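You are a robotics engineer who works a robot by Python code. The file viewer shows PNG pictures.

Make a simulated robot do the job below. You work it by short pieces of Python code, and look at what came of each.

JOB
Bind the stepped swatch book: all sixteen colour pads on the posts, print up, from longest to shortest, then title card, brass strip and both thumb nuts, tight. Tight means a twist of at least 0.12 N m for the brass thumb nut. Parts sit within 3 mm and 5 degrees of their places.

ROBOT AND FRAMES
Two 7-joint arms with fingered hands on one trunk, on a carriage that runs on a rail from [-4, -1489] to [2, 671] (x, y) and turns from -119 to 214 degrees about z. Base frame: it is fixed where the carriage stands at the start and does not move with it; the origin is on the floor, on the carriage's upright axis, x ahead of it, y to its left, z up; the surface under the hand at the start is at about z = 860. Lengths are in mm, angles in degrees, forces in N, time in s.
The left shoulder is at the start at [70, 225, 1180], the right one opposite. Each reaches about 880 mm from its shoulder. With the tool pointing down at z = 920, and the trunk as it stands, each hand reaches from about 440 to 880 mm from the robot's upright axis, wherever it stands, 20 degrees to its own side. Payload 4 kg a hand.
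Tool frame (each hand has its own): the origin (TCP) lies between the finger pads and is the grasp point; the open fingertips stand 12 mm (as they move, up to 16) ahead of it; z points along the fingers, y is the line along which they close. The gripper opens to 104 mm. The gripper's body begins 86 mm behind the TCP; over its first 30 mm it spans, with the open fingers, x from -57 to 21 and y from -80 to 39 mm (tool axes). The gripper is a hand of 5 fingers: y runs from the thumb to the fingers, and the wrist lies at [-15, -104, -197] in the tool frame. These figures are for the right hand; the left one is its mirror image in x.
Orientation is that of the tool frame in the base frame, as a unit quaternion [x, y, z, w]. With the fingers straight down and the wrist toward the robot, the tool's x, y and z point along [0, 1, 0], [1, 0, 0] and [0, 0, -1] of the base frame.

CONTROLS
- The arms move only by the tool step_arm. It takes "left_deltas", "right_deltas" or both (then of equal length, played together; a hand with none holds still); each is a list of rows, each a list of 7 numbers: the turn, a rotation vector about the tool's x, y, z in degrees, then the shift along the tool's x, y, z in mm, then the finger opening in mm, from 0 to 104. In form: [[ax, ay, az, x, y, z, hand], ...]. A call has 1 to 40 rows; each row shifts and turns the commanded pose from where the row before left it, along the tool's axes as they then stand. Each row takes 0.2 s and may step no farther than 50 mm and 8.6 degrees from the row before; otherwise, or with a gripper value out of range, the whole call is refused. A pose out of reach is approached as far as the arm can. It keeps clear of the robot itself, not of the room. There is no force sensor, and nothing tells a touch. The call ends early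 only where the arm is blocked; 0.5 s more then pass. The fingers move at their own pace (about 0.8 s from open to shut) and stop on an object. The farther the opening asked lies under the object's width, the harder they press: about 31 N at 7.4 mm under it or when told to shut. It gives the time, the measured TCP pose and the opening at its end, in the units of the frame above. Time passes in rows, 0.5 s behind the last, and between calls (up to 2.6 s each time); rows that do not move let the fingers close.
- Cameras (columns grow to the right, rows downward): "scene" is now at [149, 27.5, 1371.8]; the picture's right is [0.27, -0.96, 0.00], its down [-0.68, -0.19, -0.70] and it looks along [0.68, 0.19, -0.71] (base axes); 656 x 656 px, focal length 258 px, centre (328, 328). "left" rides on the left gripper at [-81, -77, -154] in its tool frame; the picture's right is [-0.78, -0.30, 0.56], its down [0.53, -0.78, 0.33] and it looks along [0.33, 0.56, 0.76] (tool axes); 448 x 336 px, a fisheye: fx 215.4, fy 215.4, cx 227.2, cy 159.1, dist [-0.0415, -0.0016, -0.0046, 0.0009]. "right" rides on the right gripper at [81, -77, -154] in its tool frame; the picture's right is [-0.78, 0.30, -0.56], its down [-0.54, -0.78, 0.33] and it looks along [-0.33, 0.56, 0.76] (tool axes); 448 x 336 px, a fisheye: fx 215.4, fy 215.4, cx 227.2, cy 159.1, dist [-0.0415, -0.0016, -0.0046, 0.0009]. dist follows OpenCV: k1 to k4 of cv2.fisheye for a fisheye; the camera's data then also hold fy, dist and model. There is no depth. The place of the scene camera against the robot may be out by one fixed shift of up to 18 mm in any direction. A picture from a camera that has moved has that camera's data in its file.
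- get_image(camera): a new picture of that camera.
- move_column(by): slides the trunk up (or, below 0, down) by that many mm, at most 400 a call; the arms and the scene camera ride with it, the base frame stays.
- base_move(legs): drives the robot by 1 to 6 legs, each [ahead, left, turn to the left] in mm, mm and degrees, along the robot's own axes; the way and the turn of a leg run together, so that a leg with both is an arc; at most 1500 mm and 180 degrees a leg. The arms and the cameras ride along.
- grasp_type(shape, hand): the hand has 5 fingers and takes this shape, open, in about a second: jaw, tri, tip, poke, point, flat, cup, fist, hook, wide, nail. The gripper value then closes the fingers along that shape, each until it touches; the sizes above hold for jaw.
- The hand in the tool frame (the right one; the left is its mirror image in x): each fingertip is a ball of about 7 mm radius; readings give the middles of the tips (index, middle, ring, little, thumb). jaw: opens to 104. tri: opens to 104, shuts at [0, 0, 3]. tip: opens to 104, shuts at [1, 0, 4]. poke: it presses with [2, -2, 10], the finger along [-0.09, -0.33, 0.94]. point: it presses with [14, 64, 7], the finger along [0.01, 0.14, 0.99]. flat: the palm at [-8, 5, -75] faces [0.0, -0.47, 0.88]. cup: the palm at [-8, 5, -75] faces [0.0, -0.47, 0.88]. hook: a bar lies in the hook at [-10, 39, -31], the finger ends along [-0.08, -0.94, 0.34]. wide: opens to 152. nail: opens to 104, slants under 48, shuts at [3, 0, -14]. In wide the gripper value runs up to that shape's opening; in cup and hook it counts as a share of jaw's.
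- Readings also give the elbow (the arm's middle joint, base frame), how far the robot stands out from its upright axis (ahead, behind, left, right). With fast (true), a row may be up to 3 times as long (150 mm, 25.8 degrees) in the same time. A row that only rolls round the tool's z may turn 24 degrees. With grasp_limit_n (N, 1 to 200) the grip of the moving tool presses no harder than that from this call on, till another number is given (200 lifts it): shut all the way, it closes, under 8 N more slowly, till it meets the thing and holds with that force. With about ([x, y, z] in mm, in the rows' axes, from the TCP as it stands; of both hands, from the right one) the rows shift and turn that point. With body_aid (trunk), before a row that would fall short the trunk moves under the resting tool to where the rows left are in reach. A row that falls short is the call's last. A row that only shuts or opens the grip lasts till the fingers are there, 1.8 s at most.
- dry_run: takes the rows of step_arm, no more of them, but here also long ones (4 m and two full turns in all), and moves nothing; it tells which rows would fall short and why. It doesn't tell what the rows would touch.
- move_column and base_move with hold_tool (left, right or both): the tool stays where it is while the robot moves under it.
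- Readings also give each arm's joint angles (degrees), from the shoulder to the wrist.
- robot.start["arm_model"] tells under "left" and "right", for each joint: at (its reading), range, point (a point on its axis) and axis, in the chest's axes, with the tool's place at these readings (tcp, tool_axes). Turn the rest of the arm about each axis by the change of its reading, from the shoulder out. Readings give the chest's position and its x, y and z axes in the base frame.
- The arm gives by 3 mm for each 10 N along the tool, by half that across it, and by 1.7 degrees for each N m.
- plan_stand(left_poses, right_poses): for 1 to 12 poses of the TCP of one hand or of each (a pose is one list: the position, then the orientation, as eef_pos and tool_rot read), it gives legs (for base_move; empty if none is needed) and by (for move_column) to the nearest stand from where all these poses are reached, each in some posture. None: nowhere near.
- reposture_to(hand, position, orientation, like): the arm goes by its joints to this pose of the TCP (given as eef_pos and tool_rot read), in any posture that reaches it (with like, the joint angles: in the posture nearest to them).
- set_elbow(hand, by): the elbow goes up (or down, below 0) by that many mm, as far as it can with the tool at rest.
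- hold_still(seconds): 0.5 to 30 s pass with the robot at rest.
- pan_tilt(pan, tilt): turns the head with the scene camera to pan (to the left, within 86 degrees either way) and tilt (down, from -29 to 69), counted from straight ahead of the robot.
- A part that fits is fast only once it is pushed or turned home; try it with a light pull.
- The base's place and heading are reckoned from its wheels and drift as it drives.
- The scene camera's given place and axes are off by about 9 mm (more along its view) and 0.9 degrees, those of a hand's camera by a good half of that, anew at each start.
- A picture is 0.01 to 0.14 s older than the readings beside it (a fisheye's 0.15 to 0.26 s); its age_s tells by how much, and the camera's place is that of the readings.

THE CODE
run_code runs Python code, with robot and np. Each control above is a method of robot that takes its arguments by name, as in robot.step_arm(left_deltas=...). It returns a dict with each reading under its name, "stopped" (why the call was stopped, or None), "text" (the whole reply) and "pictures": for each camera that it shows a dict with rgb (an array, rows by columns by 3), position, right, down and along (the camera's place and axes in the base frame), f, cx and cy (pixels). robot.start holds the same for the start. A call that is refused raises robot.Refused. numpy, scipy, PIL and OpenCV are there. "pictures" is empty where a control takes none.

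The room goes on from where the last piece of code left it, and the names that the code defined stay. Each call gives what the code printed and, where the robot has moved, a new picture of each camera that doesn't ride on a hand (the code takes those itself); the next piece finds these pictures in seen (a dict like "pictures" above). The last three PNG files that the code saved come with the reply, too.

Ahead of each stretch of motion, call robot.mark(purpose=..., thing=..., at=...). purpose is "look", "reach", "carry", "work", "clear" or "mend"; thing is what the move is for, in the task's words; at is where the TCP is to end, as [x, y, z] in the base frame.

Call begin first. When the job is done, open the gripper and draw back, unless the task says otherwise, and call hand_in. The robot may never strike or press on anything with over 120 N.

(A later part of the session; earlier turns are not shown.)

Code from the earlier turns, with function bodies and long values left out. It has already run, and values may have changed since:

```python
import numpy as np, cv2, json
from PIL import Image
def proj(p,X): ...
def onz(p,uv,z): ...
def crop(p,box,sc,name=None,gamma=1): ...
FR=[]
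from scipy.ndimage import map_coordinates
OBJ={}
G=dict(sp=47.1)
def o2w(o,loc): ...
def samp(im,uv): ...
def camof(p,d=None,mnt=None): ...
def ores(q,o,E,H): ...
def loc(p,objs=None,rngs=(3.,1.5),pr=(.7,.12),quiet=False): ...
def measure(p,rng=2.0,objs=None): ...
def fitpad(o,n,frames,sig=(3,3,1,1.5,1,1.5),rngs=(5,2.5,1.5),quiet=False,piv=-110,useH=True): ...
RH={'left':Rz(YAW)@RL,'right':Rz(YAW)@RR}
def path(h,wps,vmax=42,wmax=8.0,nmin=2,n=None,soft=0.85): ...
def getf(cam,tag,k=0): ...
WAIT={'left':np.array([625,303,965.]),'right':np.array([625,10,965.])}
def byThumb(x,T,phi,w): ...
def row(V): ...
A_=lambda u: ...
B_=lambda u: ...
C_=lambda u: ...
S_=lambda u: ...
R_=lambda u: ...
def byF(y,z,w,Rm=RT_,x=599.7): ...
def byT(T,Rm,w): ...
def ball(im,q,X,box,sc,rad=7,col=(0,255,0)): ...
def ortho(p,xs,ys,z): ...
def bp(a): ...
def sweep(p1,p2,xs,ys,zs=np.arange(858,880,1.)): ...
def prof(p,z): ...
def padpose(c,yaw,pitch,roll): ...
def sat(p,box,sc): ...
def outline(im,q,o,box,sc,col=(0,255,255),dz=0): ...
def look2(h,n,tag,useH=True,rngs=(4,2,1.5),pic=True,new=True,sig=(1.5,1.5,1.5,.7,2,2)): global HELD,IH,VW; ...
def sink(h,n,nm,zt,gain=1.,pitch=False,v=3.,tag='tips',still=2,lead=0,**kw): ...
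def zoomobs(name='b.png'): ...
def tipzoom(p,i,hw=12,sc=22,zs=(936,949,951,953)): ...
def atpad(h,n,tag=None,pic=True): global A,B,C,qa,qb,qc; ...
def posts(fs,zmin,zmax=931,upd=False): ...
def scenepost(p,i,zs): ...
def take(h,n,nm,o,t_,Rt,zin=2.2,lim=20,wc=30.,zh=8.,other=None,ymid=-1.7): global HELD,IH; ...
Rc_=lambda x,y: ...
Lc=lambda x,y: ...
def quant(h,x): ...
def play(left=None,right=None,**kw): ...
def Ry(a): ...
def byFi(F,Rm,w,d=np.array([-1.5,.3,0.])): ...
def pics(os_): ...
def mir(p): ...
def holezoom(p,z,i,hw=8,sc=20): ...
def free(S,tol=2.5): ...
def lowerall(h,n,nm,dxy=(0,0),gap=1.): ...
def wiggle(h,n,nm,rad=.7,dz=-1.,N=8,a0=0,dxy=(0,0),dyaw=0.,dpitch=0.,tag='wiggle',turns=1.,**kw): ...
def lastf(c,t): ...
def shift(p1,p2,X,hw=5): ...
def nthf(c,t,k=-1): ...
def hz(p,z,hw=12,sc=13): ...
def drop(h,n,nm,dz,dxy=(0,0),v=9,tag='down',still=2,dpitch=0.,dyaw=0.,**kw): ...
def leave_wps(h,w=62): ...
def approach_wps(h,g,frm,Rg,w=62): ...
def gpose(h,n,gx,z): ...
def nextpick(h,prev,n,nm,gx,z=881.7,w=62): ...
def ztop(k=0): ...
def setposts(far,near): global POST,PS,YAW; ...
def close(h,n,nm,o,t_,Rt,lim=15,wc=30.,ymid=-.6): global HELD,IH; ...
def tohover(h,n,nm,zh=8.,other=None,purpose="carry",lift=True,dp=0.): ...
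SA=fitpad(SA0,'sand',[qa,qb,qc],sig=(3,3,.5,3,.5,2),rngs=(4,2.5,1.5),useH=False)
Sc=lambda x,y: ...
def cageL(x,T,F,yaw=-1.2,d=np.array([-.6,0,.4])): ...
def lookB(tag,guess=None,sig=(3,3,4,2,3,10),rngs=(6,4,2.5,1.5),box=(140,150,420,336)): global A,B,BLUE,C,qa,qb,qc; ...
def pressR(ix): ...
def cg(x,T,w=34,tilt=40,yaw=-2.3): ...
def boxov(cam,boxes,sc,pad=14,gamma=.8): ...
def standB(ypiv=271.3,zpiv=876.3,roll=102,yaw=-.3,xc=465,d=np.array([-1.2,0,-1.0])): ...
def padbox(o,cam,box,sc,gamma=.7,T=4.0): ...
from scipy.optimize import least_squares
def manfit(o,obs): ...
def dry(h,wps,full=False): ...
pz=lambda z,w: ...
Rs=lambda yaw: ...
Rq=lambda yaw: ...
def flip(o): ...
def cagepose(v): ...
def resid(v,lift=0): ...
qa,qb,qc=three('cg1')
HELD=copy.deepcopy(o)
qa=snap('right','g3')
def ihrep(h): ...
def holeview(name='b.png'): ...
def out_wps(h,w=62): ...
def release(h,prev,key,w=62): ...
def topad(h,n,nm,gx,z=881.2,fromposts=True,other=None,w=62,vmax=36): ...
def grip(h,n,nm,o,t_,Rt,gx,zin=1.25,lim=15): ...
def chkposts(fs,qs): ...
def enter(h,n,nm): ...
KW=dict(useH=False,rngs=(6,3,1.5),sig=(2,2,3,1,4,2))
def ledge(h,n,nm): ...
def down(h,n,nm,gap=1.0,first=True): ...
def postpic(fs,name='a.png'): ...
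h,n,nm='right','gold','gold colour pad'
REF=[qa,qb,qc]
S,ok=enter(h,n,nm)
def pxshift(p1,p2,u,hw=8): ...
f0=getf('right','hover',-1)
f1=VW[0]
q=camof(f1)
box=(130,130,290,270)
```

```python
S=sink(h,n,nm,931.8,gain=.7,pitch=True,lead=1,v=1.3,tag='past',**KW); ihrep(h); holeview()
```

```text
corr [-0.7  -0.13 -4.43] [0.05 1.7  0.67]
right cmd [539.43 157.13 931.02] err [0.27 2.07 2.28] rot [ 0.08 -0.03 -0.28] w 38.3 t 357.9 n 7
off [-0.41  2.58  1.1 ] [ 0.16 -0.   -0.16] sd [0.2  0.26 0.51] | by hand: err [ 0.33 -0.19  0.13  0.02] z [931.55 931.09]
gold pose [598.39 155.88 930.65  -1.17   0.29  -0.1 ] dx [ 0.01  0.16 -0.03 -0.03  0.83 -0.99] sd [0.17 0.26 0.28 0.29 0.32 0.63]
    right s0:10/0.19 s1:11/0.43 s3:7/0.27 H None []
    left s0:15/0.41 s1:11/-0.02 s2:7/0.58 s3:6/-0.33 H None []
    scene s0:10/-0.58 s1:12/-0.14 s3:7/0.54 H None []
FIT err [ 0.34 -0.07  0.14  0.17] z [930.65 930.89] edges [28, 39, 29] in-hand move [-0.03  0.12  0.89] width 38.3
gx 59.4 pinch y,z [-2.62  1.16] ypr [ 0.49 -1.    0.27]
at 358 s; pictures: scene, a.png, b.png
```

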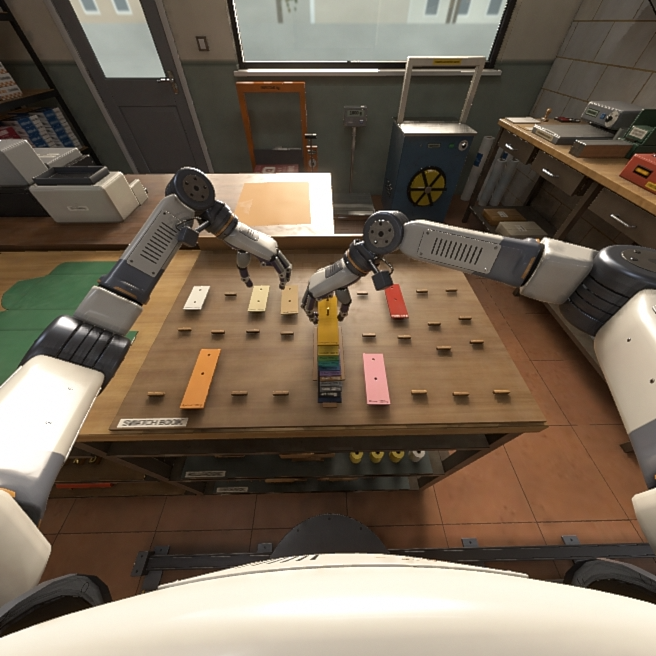

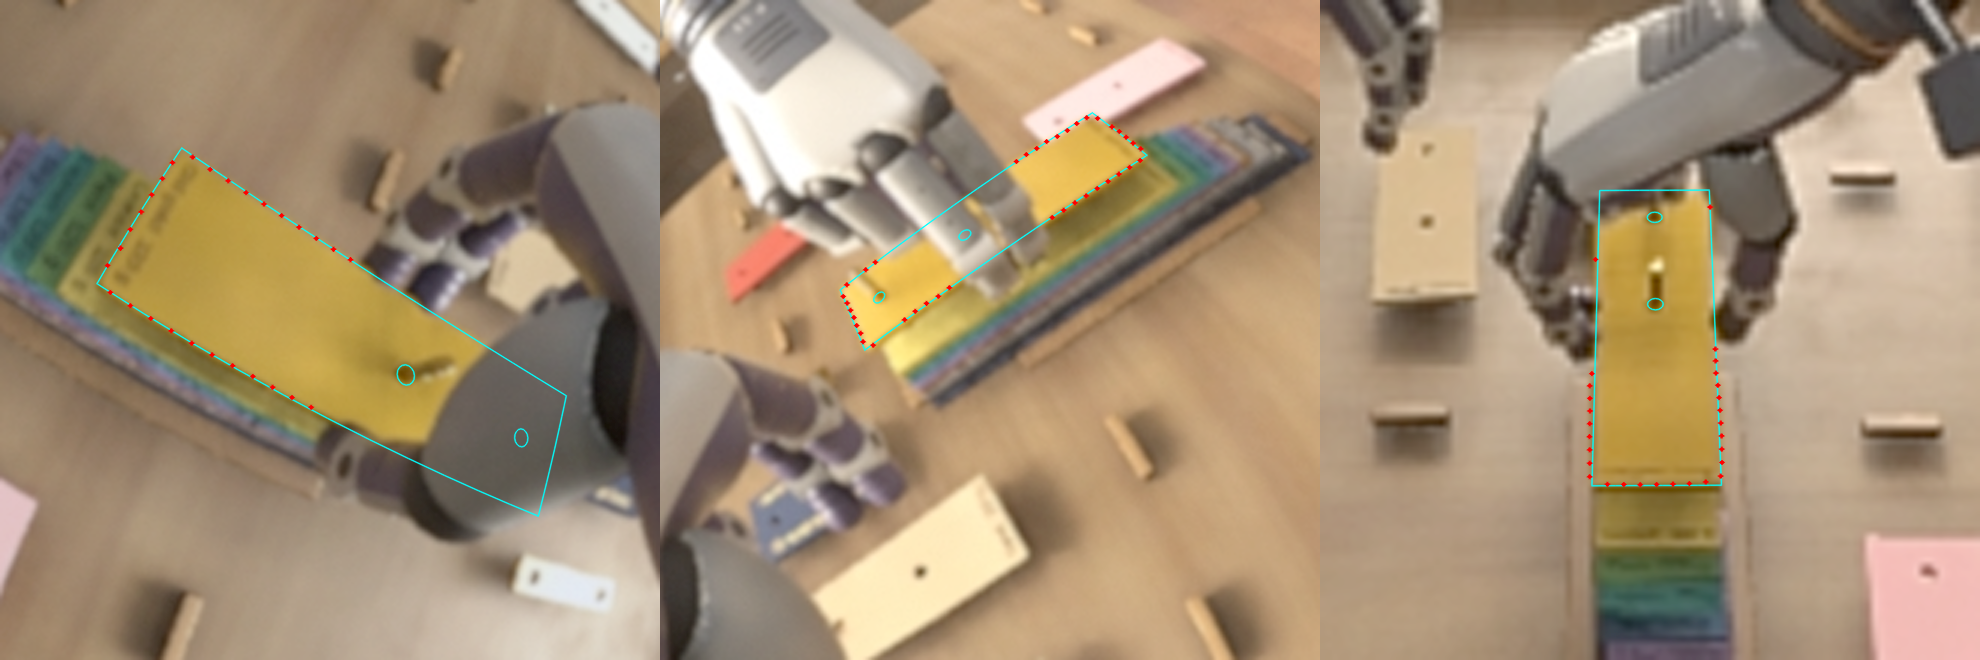

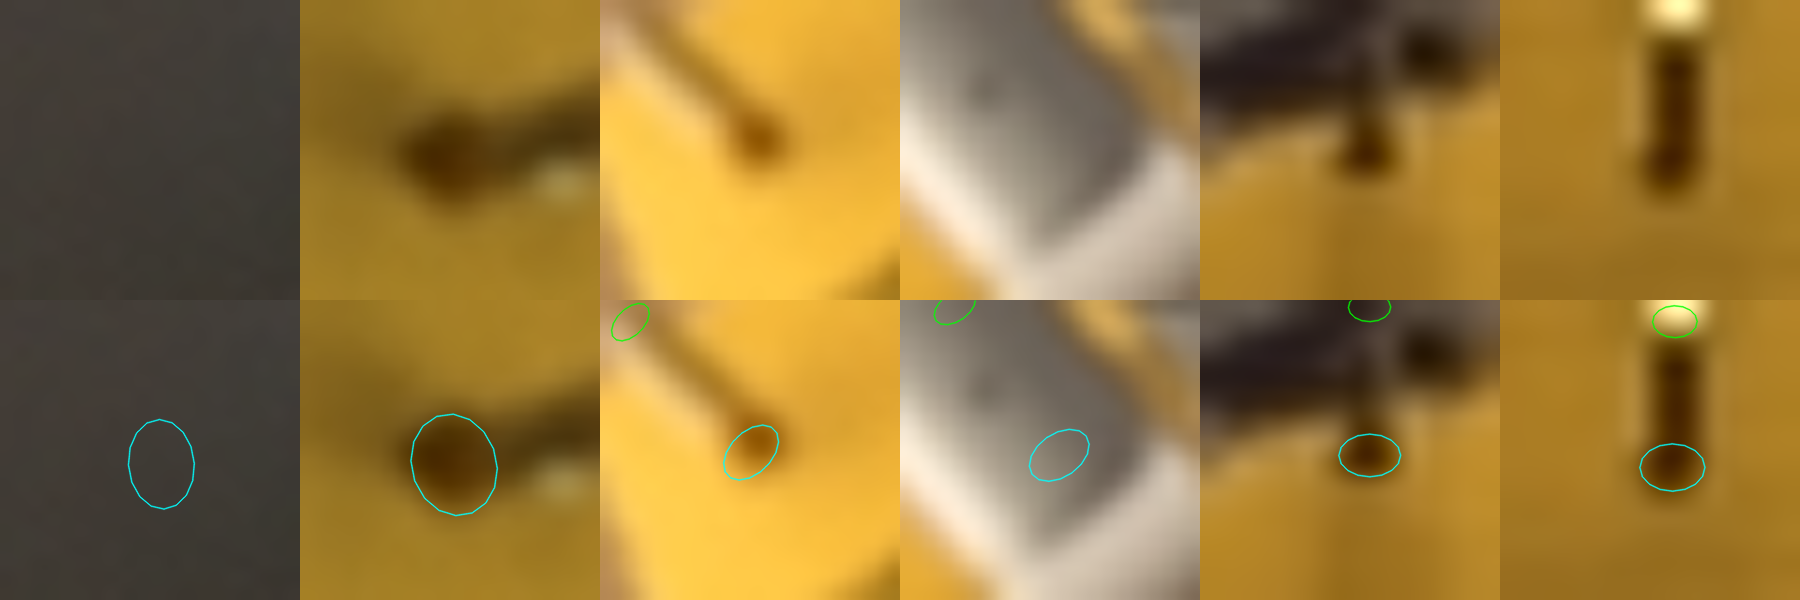

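```python
zt=ztop(1)+1.0
S=drop(h,n,nm,zt-S['z'].mean(),dxy=(-.4,-.4),v=5); ihrep(h); print('want',zt,'tail',o2w(HELD,[HELD['e']-HELD['L'],0,0])[2])
```

```text
right cmd [539.03 156.73 913.44] err [0.17 1.77 1.56] rot [ 0.08 -0.03 -0.17] w 38.0 t 359.2 n 6
off [-0.49  2.36  1.61] [ 0.11  0.01 -0.19] sd [0.17 0.22 0.47] | by hand: err [-0.14 -0.72 -0.34 -0.46] z [913.58 913.83]
gold pose [598.08 155.21 913.82  -0.82   0.41   0.09] dx [ 0.17 -0.41  0.36  0.38  0.12  0.23] sd [0.17 0.27 0.31 0.31 0.34 0.67]
    right s0:10/0.07 s1:9/0.81 s3:7/0.26 H None []
    left s0:17/0.29 s1:10/0.06 s2:7/0.52 s3:7/-0.06 H None []
    scene s0:3/-0.95 s1:12/-0.17 s3:7/-0.01 H None []
FIT err [ 0.03 -0.74 -0.17 -0.8 ] z [913.82 914.16] edges [26, 41, 22] in-hand move [-0.17 -0.02 -0.24] width 38.0
gx 59.6 pinch y,z [-3.02  0.8 ] ypr [ 0.11 -0.89  0.04]
want 913.2 tail 914.7867790844819
at 359 s; pictures: scene, a.png
```

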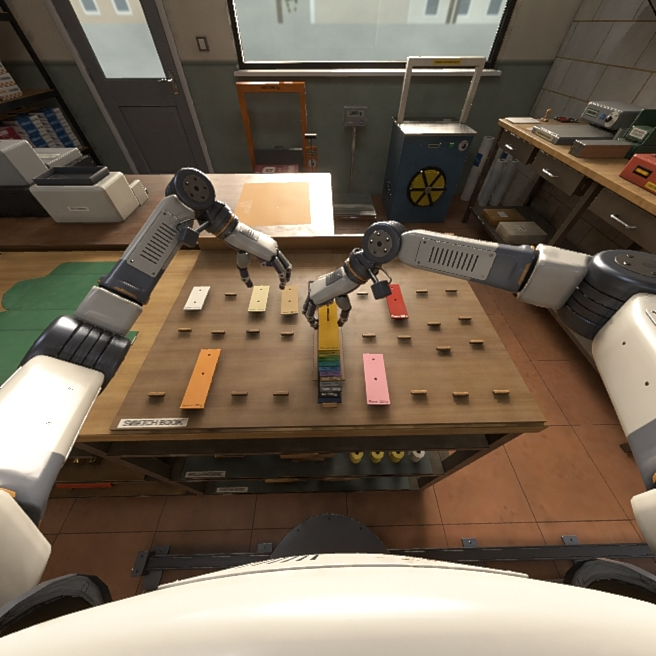

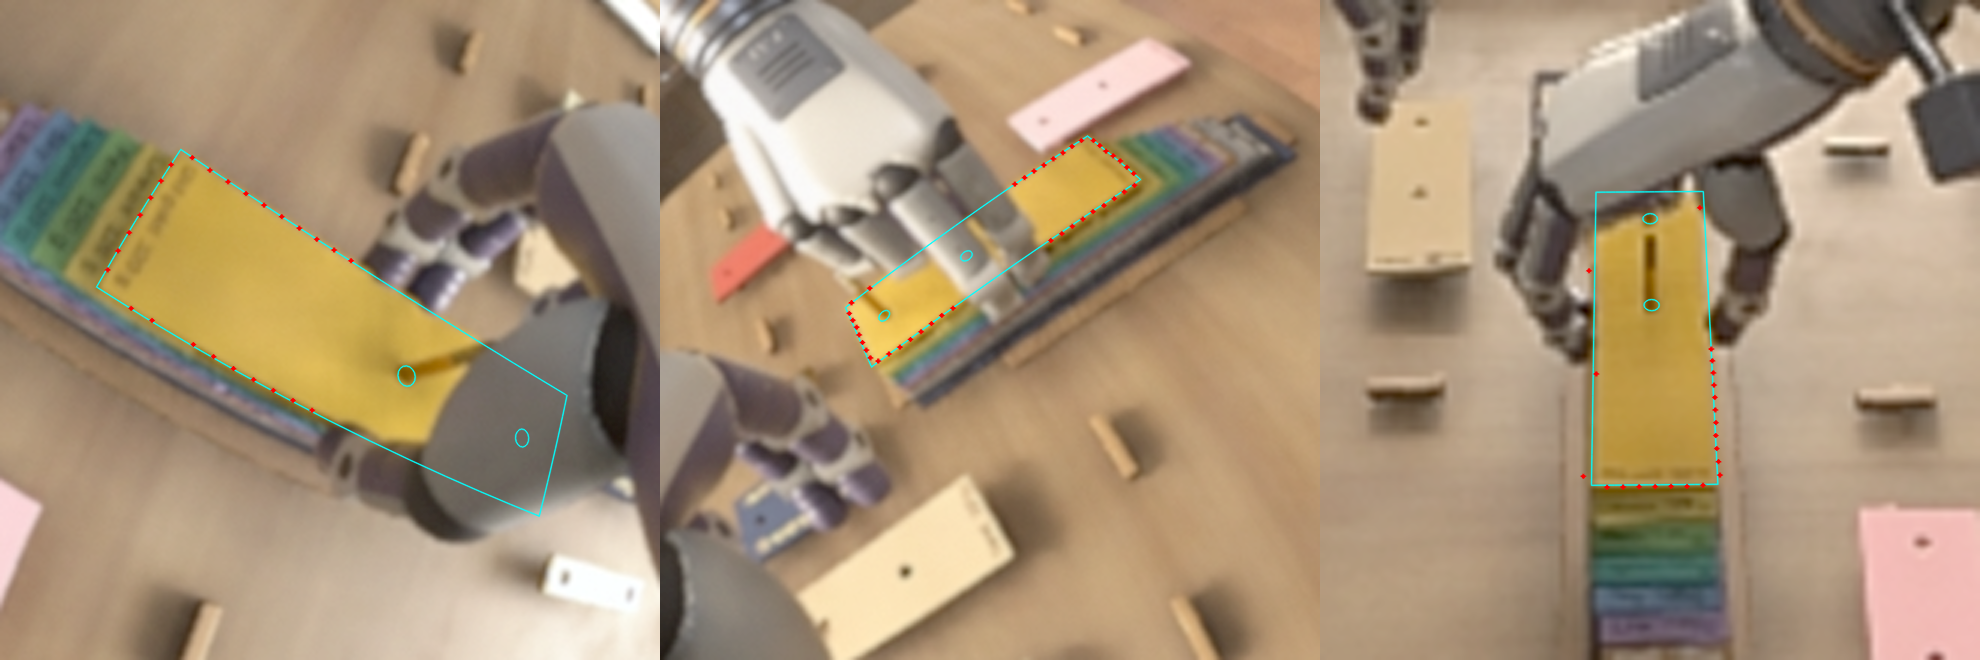

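```python
print(WAIT)
release('right','gold colour pad','gold')
h,n,nm='left','orange','orange colour pad'
ot=path('right',out_wps('right')+[(np.array(WAIT['right'],float),RH['right'],62.)],vmax=36)
o,t_,Rt=topad(h,n,nm,54,z=880.6,fromposts=False,other=ot+[ot[-1]]*2)
chkposts([qa,qb],qc)
for i in (0,1): print(i,shift(REF[2],qc,np.r_[PS[i],945],4))
postpic([REF[2],qc],'b.png')
```

```text
{'left': array([625., 303., 965.]), 'right': array([625.,  10., 965.])}
right cmd [539.03 156.73 913.44] err [0.17 1.67 1.46] rot [ 0.08 -0.03 -0.28] w 63.0 t 360.7 n 1
left cmd [426.59 425.91 880.1 ] err [-2.09  0.09  1.8 ] rot [-0.11 -0.11 -0.11] w 62.7 t 363.6 n 13
right cmd [625.  10. 965.] err [-1.9  0.1  0.4] rot [ 0.11 -0.11 -0.11] w 63.0 t 363.6 n 13
right at orange d [-0.95 -0.21  0.58 -0.14 -0.1   0.01] sd [0.44 0.18 0.37 0.08 0.12 0.06] n 146 rms 0.34
left at orange d [ 0.28  1.75  1.03  0.02 -0.09 -0.05] sd [0.28 0.34 0.53 0.19 0.15 0.11] n 42 rms 0.44
scene at orange d [-0.5   0.63 -0.27 -0.05 -0.05 -0.02] sd [0.59 0.67 0.55 0.06 0.06 0.04] n 208 rms 0.27
off [-1.53  0.78  0.94]
orange pose [480.5  427.49 880.05  -0.42  -0.     0.04] dx [ 0.2   0.04  0.04 -0.07 -0.    0.04] sd [0.32 0.22 0.23 0.43 0.19 0.29]
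    right s2:7/-0.39 H None []
    left s0:9/0.26 s1:8/0.02 s3:7/-0.08 H None []
    scene s0:14/-0.06 s1:13/0.09 s3:7/0.00 H None []
in hand [55.43 -1.26  1.16]
post 0 shift [0. 0.] 
post 1 shift [ 0.04 -0.  ]  right(7) -0.04 along (-1.00,0.02);
scene y: far -0.6 [-0.4 -0.4 -0.5 -0.6 -0.6 -0.6 -0.6 -0.6]  near -0.3 [-0.3 -0.3 -0.3 -0.3 -0.3 -0.3 -0.3 -0.3]
0 (array([-0.36, -0.2 ]), np.float32(0.045863207))
1 (array([ 0.66, -0.15]), np.float32(0.11790662))
at 364 s; pictures: scene, a.png, b.png
```

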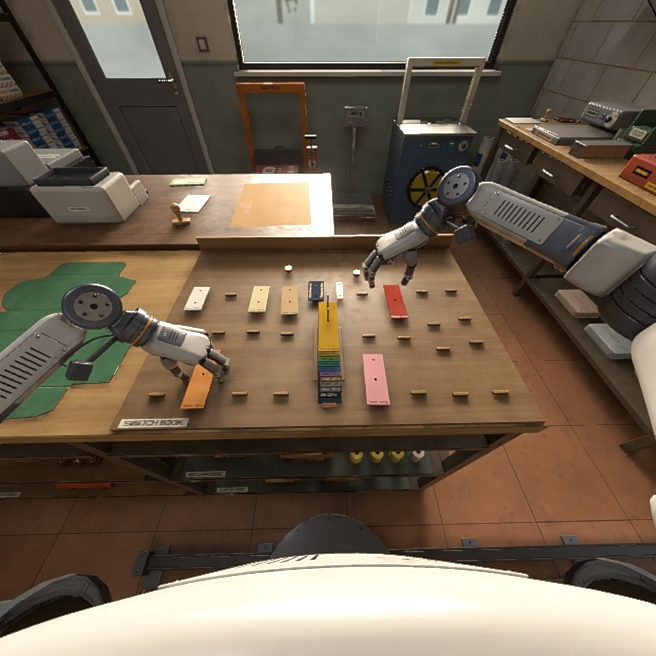

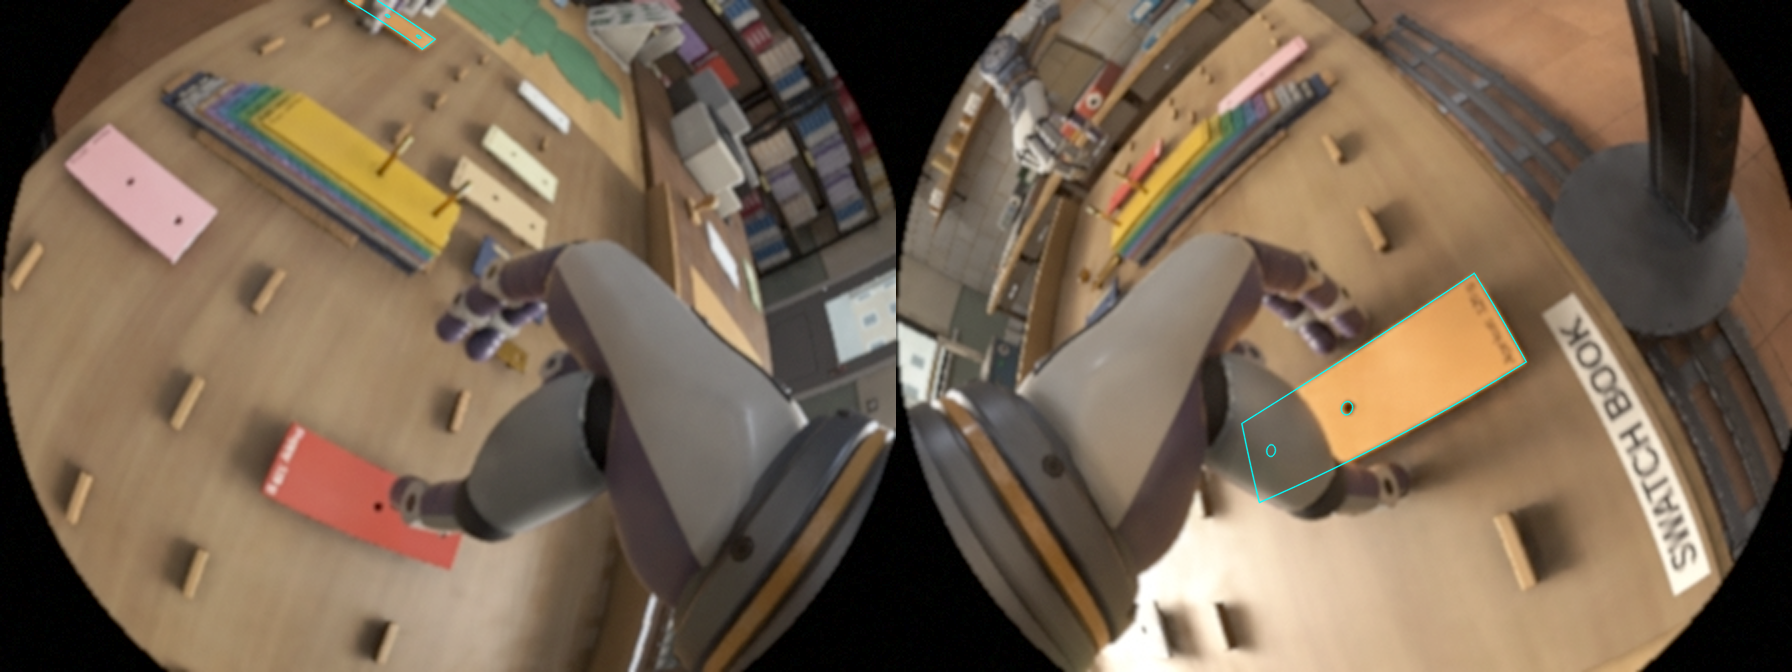

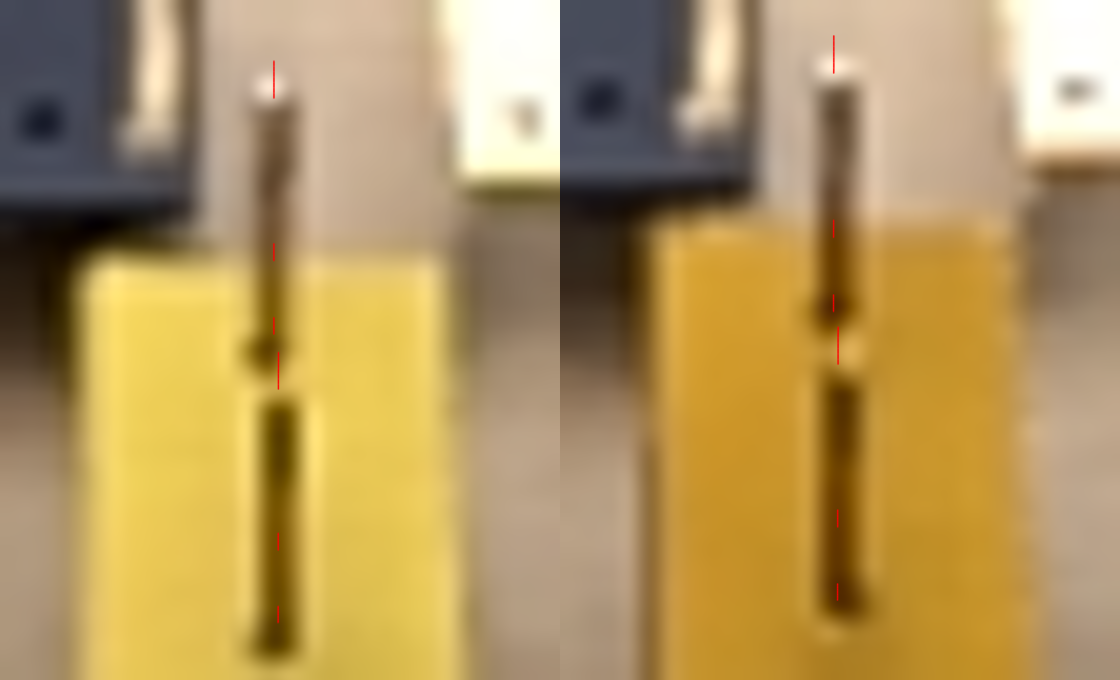

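```python
print(SA if not isinstance(SA,dict) else {k:v for k,v in SA.items() if k!='M'})
print(len(FR))
sa=fitpad(SA,'sand',[qa,qc,REF[1],REF[2]],sig=(2,2,.3,2,.3,.3),rngs=(4,2,1.5))
Image.fromarray(crop(qc,(130,255,530,435),4)).save('a.png')
```

```text
{'p': array([698.23, 260.21, 879.76,   3.32,   0.22,   1.32]), 'L': np.float64(111.12477388955821), 'W': np.float64(45.0741041322707), 'e': np.float64(16.074633173509355), 't': np.float64(2.1931948784828217)}
487
sand pose [698.2  259.93 880.21   3.38   0.08   1.24] dx [-0.02 -0.39  0.17  0.05 -0.15 -0.08] sd [0.23 0.41 0.23 0.36 0.19 0.28]
    right s0:18/0.02 s1:14/0.03 s2:3/0.27 s3:7/0.09 H [0. 1.] [ 0.08  0.27 -0.1   0.09]
    scene s0:17/0.13 s1:16/0.18 s2:7/-0.23 s3:7/0.33 H None []
    left s0:14/-0.21 s1:4/-0.14 s3:7/0.05 H [1.] [-0.01  0.  ]
    scene s0:13/0.16 s1:14/0.26 s3:7/0.22 H None []
at 364 s; pictures: a.png
```

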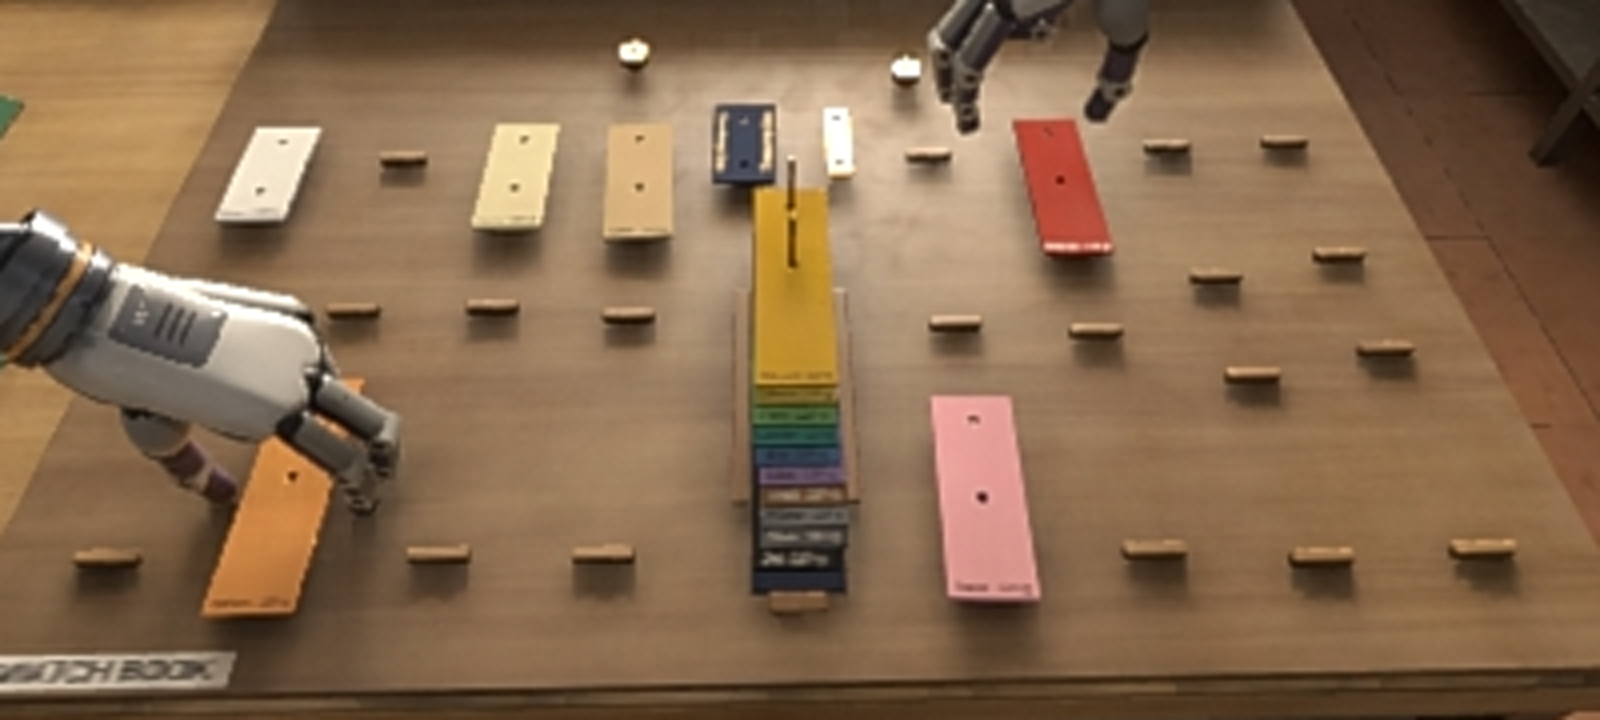

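```python
sa.pop('M',None); OBJ['sand']=sa
px=np.array([(403,160),(928,155),(1167,147),(1284,143),(353,311),(492,307),(628,315),(955,323),(1095,330),(1215,278),(1338,255),(1252,375),(1385,348),(106,557),(438,554),(603,554),(1154,549),(1321,556),(1482,547)],float)
LM=onz(camof(qc),(px+.5)/4-.5+[130,255],873.5); print(LM.round(0).tolist())
REFS=[p for p in FR if 'sd' in p and p['tag']!='P0']
for p in REFS: p['_q']=camof(p)
print(len(REFS),[sum(p['cam']==c for p in REFS) for c in('left','right','scene')])
gx_,gy_=np.meshgrid(np.arange(-10,10.1,1.25),np.arange(-23,23.1,1.25)); LG=np.stack([gx_.ravel(),gy_.ravel(),0*gx_.ravel()],1)
def lum(p):
    if 'lum' not in p: p['lum']=np.log(p['rgb'].astype(np.float32).mean(2)+8)
    return p['lum']
def s1(im,uv): return map_coordinates(im,[uv[...,1],uv[...,0]],order=1,mode='nearest')
BAS=np.linalg.qr(np.c_[np.ones(len(LG)),LG[:,:2]])[0]
def nrm(a): a=a-BAS@(BAS.T@a); return a/(np.linalg.norm(a)+1e-9)
def inside(p,u,m=3): H,W=p['rgb'].shape[:2]; return u.min()>m and u[:,0].max()<W-m and u[:,1].max()<H-m and (p['cam']=='scene' or np.linalg.norm(u-[227,159],axis=1).max()<222)
def lmmeas(p,refs=None,nref=4,thr=.9):
    q=camof(p); out=[]; refs=[r for r in (refs or REFS) if r['cam']==p['cam'] and r is not p]; P=np.array([r['_q']['position'] for r in refs])
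    for k,X in enumerate(LM):
        v=X-q['position']; D=np.linalg.norm(v)
        if v@q['along']<.15*D or (p['cam']!='scene' and D>430): continue
        U=proj(q,X+LG)
        if not inside(p,U): continue
        V=X-P; Dn=np.linalg.norm(V,axis=1); an=np.degrees(np.arccos(np.clip(V@v/Dn/D,-1,1))); c=an+20*np.abs(np.log(Dn/D))-np.arange(len(P))/len(P)*1.5
        res=[]; tried=0
        for j in np.argsort(c):
            if an[j]>12 or tried>=nref+4 or len(res)>=nref: break
            r=refs[j]; Ur=proj(r['_q'],X+LG)
            if not inside(r,Ur): continue
            tried+=1; a=nrm(s1(lum(r),Ur)); x=np.zeros(2); L_=lum(p)
            for it in range(7):
                b=nrm(s1(L_,U+x)); J=np.stack([nrm(s1(L_,U+x+e))-nrm(s1(L_,U+x-e)) for e in .5*np.eye(2)],1); dx=np.linalg.lstsq(J,a-b,rcond=None)[0]; x+=np.clip(dx,-1,1)
                if np.abs(dx).max()<.02: break
            cc=a@nrm(s1(L_,U+x))
            if cc>thr and np.abs(x).max()<4: res.append((x,cc,J.T@J))
        if res:
            w=np.array([1/(1.01-r_[1]) for r_ in res]); x=(np.array([r_[0] for r_ in res])*w[:,None]).sum(0)/w.sum(); cc=max(r_[1] for r_ in res)
            Cv=np.linalg.inv(res[0][2])*(1.005-cc)*.06+np.eye(2)*.1**2
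            out.append((k,proj(q,X)+x,np.linalg.inv(np.linalg.cholesky(Cv)),cc))
    return out
def loc2(p,objs=None,rngs=(3.,1.5),pr=(.7,.12),quiet=False,refs=None,pads=True):
    p.setdefault('d',np.zeros(6)); lm=None
    for rng in rngs:
        if pads and OBJ: measure(p,rng,objs)
        else: p['E']={}; p['H']={}
        if lm is None or rng==rngs[-1]: lm=lmmeas(p,refs)
        def f(d):
            q=camof(p,d); r=[ores(q,OBJ[n],p['E'].get(n),p['H'].get(n)) for n in set(p['E'])|set(p['H'])]
            r=np.concatenate(r) if r else np.zeros(0); r=np.sign(r)*np.sqrt(4*np.log1p(r*r/4))*.6
            rl=np.concatenate([W_@(proj(q,LM[k])-u) for k,u,W_,cc in lm]) if lm else np.zeros(0); rl=np.sign(rl)*np.sqrt(4*np.log1p(rl*rl/4))
            return np.r_[r,rl,d[:3]/pr[0],d[3:]/pr[1]]
        o=least_squares(f,p['d']); p['d']=o.x
    p['sd']=np.sqrt(np.diag(np.linalg.inv(o.jac.T@o.jac))); p['lm']=lm
    if not quiet: print(p['cam'],p['tag'],'d',p['d'],'sd',p['sd'],'n',len(o.fun),'lm',len(lm),'rms',round(np.sqrt(np.mean(o.fun**2)),2))
    return camof(p)
import time
old=[p for p in REFS[:-30]]
for p in [getf('right','past',-1),getf('left','past',-1),getf('scene','past',-1),getf('right','hover',-1),qa,qb,qc]:
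    p2={k:v for k,v in p.items() if k not in('_q',)}; p2['d']=np.zeros(6) if p['cam']!='scene' else G['SD'].copy(); t0=time.time(); print('pads  ',p['cam'],p['tag'],p['d']); loc2(p2,pr=(1.,.2),refs=old,pads=False)
    X=np.array([575,156,940.]); print('     at posts px',proj(camof(p2),X)-proj(camof(p),X),round(time.time()-t0,1))
```

```text
[[688.0, 425.0, 874.0], [684.0, 56.0, 874.0], [688.0, -115.0, 874.0], [691.0, -200.0, 874.0], [551.0, 427.0, 874.0], [552.0, 342.0, 874.0], [544.0, 257.0, 874.0], [533.0, 57.0, 874.0], [525.0, -28.0, 874.0], [565.0, -113.0, 874.0], [582.0, -199.0, 874.0], [489.0, -113.0, 874.0], [507.0, -199.0, 874.0], [390.0, 513.0, 874.0], [388.0, 343.0, 874.0], [385.0, 258.0, 874.0], [381.0, -27.0, 874.0], [375.0, -113.0, 874.0], [377.0, -198.0, 874.0]]
468 [157, 158, 153]
pads   right past [-1.16  1.35 -0.46 -0.16 -0.07  0.02]
right past d [-1.05  1.23 -0.28 -0.14 -0.06  0.04] sd [0.21 0.2  0.32 0.09 0.1  0.04] n 18 lm 6 rms 0.75
     at posts px [-0.19 -0.14] 0.4
pads   left past [ 1.1  -0.15  0.77  0.01 -0.08 -0.04]
left past d [ 0.93 -0.07  1.18 -0.   -0.14  0.01] sd [0.15 0.16 0.18 0.07 0.07 0.03] n 20 lm 7 rms 1.25
     at posts px [0.16 0.16] 0.5
Traceback (most recent call last):
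  File "code232", line 57, in <module>
    p2={k:v for k,v in p.items() if k not in('_q',)}; p2['d']=np.zeros(6) if p['cam']!='scene' else G['SD'].copy(); t0=time.time(); print('pads  ',p['cam'],p['tag'],p['d']); loc2(p2,pr=(1.,.2),refs=old,pads=False)
                                                                                                    ~^^^^^^
KeyError: 'SD'
at 364 s; pictures: none, as the robot has not moved
```

```python
for p in [getf('scene','past',-1),getf('right','hover',-1),getf('right','tips',-1),qa,qb,qc]:
    p2={k:v for k,v in p.items() if k not in('_q',)}; p2['d']=np.zeros(6); t0=time.time(); print('pads  ',p['cam'],p['tag'],p['d']); loc2(p2,pr=(1.,.2),refs=old,pads=False)
    X=np.array([575,156,940.]); print('     at posts px',proj(camof(p2),X)-proj(camof(p),X),round(time.time()-t0,1))
```

```text
pads   scene past [-0.13  0.58 -0.05 -0.05 -0.01 -0.01]
scene past d [-0.38  0.72 -0.02 -0.01  0.01 -0.07] sd [0.4  0.58 0.38 0.04 0.05 0.03] n 40 lm 17 rms 0.57
     at posts px [-0.03 -0.15] 1.1
pads   right hover [ 0.33  1.99 -1.31 -0.11 -0.04 -0.03]
right hover d [ 0.38  1.68 -1.4  -0.   -0.09  0.04] sd [0.21 0.22 0.19 0.08 0.08 0.04] n 20 lm 7 rms 0.94
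     at posts px [ 0.03 -0.21] 0.4
pads   right tips [-0.94  0.72 -1.88 -0.15 -0.02  0.04]
right tips d [-0.92  0.65 -1.98 -0.13 -0.07  0.03] sd [0.16 0.18 0.17 0.07 0.07 0.03] n 20 lm 7 rms 0.64
     at posts px [ 0.04 -0.09] 0.4
pads   right at orange [-0.95 -0.21  0.58 -0.14 -0.1   0.01]
right at orange d [-1.09 -0.36  0.53 -0.02 -0.15  0.02] sd [0.23 0.21 0.32 0.12 0.11 0.04] n 16 lm 5 rms 0.57
     at posts px [0.02 0.11] 0.6
pads   left at orange [ 0.28  1.75  1.03  0.02 -0.09 -0.05]
left at orange d [0. 0. 0. 0. 0. 0.] sd [1.  1.  1.  0.2 0.2 0.2] n 6 lm 0 rms 0.0
     at posts px [-0.56  0.18] 0.1
pads   scene at orange [-0.5   0.63 -0.27 -0.05 -0.05 -0.02]
scene at orange d [-0.26  0.48  0.07  0.01  0.01 -0.07] sd [0.39 0.54 0.35 0.04 0.05 0.03] n 40 lm 17 rms 0.39
     at posts px [-0.04 -0.06] 0.8
at 364 s; pictures: none, as the robot has not moved
```

```python
loc_old=loc; loc=loc2
setposts((597.25,155.7),(549.15,156.5))
REF=[qa,qb,qc]
grip(h,n,nm,o,t_,Rt,54,zin=1.25)
S=tohover(h,n,nm,zh=16); ihrep(h); holeview()
```

```text
posts [array([597.25, 155.7 ]), array([549.15, 156.5 ])] yaw -0.95
left cmd [426.59 425.91 880.1 ] err [-2.79 -0.81  1.  ] rot [-0.   -0.11 -0.11] w 39.0 t 364.3 n 1
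[[-9.1, 26.7, 5.5], [9.2, 26.3, 4.7], [25.4, -6.9, -55.9], [36.2, -8.0, -62.6], [0.4, -30.4, 4.6]]
left cmd [543.31 155.17 971.29] err [-0.81 -1.07  0.91] rot [ 0.23  0.23 -0.02] w 30.2 t 367.9 n 17
off [-0.18 -0.73  1.4 ] [ 0.06  0.05 -0.13] sd [0.22 0.21 0.18] | by hand: err [ 0.53 -0.85  0.32 -0.74] z [971.48 971.67]
orange pose [598.55 153.62 968.84  -1.45   0.8   -1.66] dx [-0.01 -0.87 -2.08 -0.37  0.57 -1.86] sd [2.   0.85 1.51 1.07 1.78 2.76]
    left  H None []
    right s0:6/0.08 H None []
    scene s0:8/-0.04 H None []
FIT err [ 0.5  -2.08  0.31 -1.66] z [968.84 969.52] edges [0, 6, 8] in-hand move [-0.    1.23  2.63] width 30.2
gx 55.5 pinch y,z [-0.57  3.07] ypr [ 0.32 -0.75 -1.71]
at 368 s; pictures: scene, a.png, b.png
```

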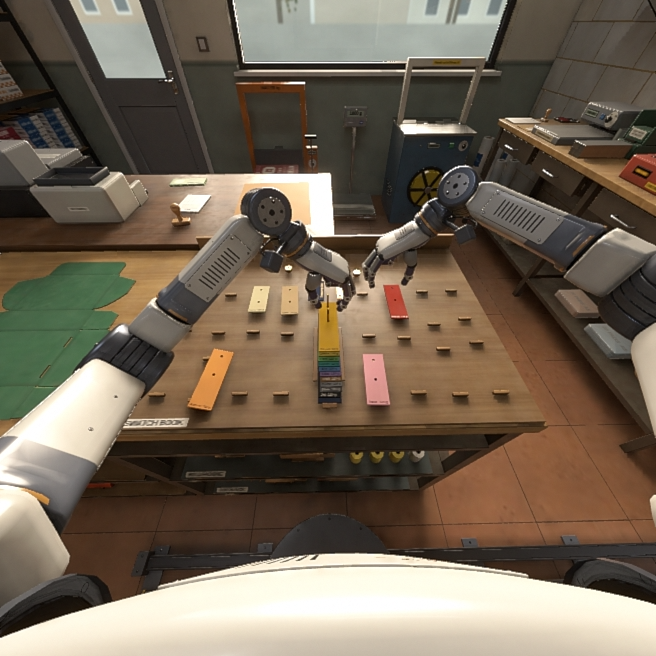

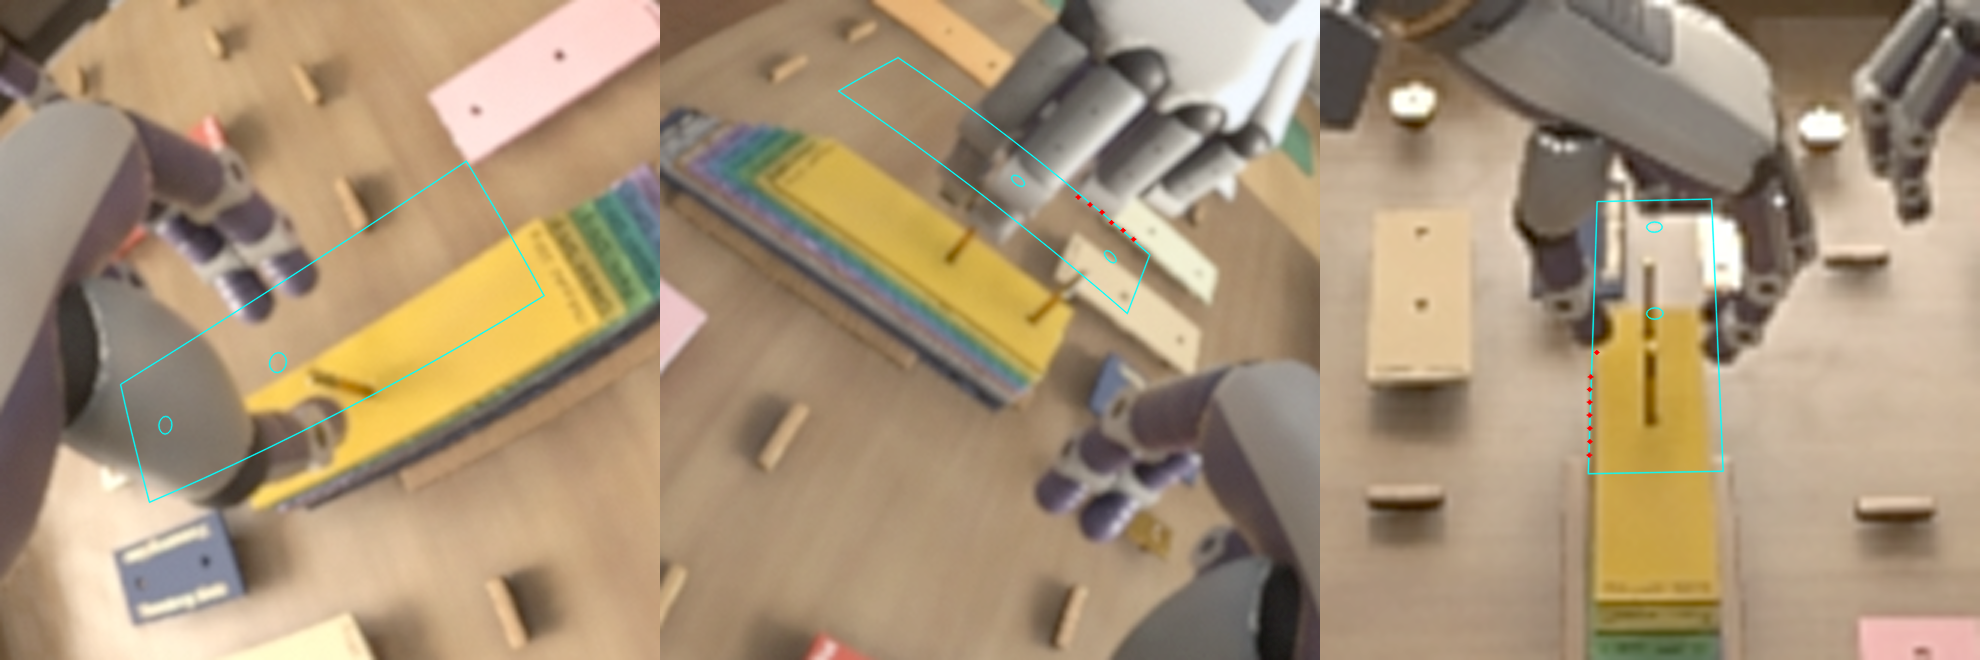

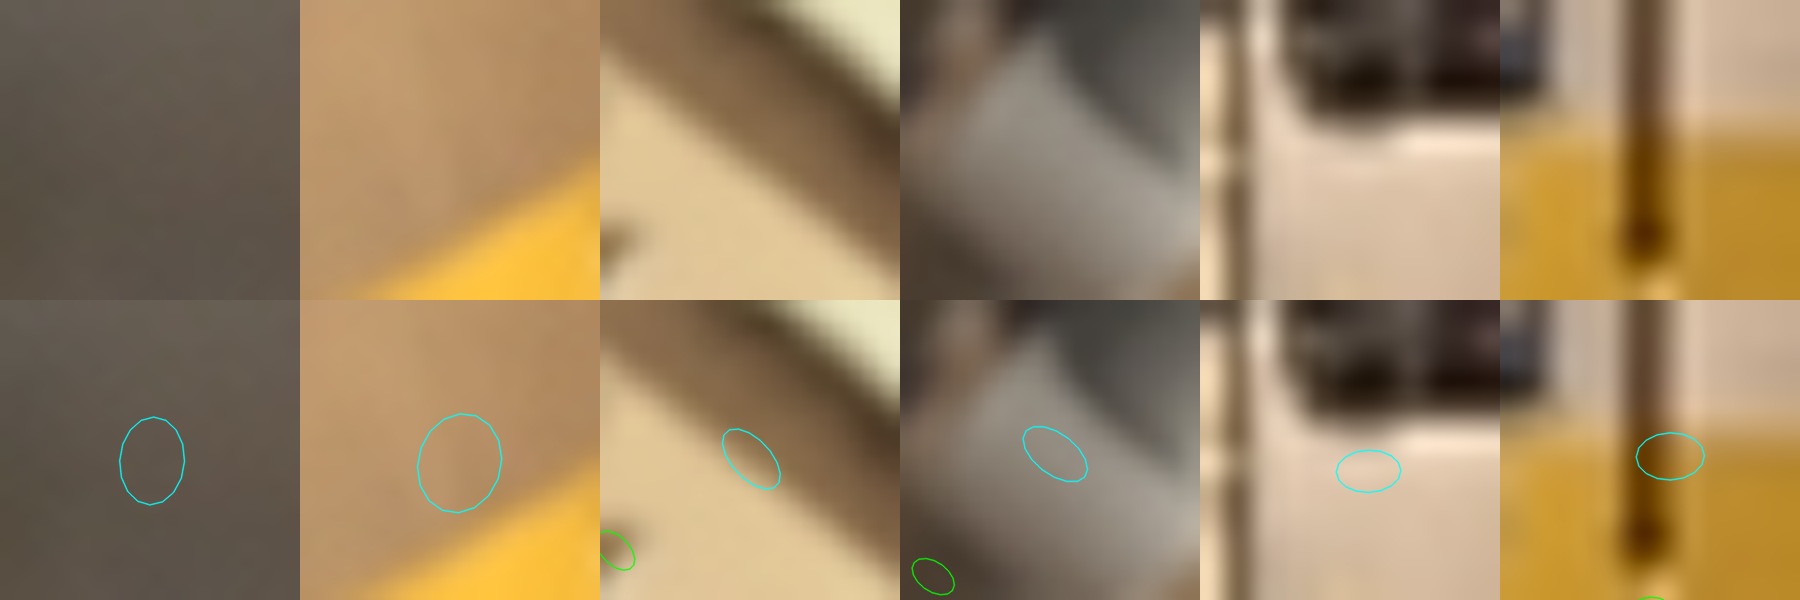

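```python
Image.fromarray(np.hstack([crop(VW[2],(160,330,270,430),8),crop(qc,(160,330,270,430),8)])).save('a.png')
Image.fromarray(np.hstack([crop(VW[0],(0,0,448,336),2),crop(VW[1],(0,0,448,336),2)])).save('b.png')
```

```text
at 368 s; pictures: a.png, b.png
```

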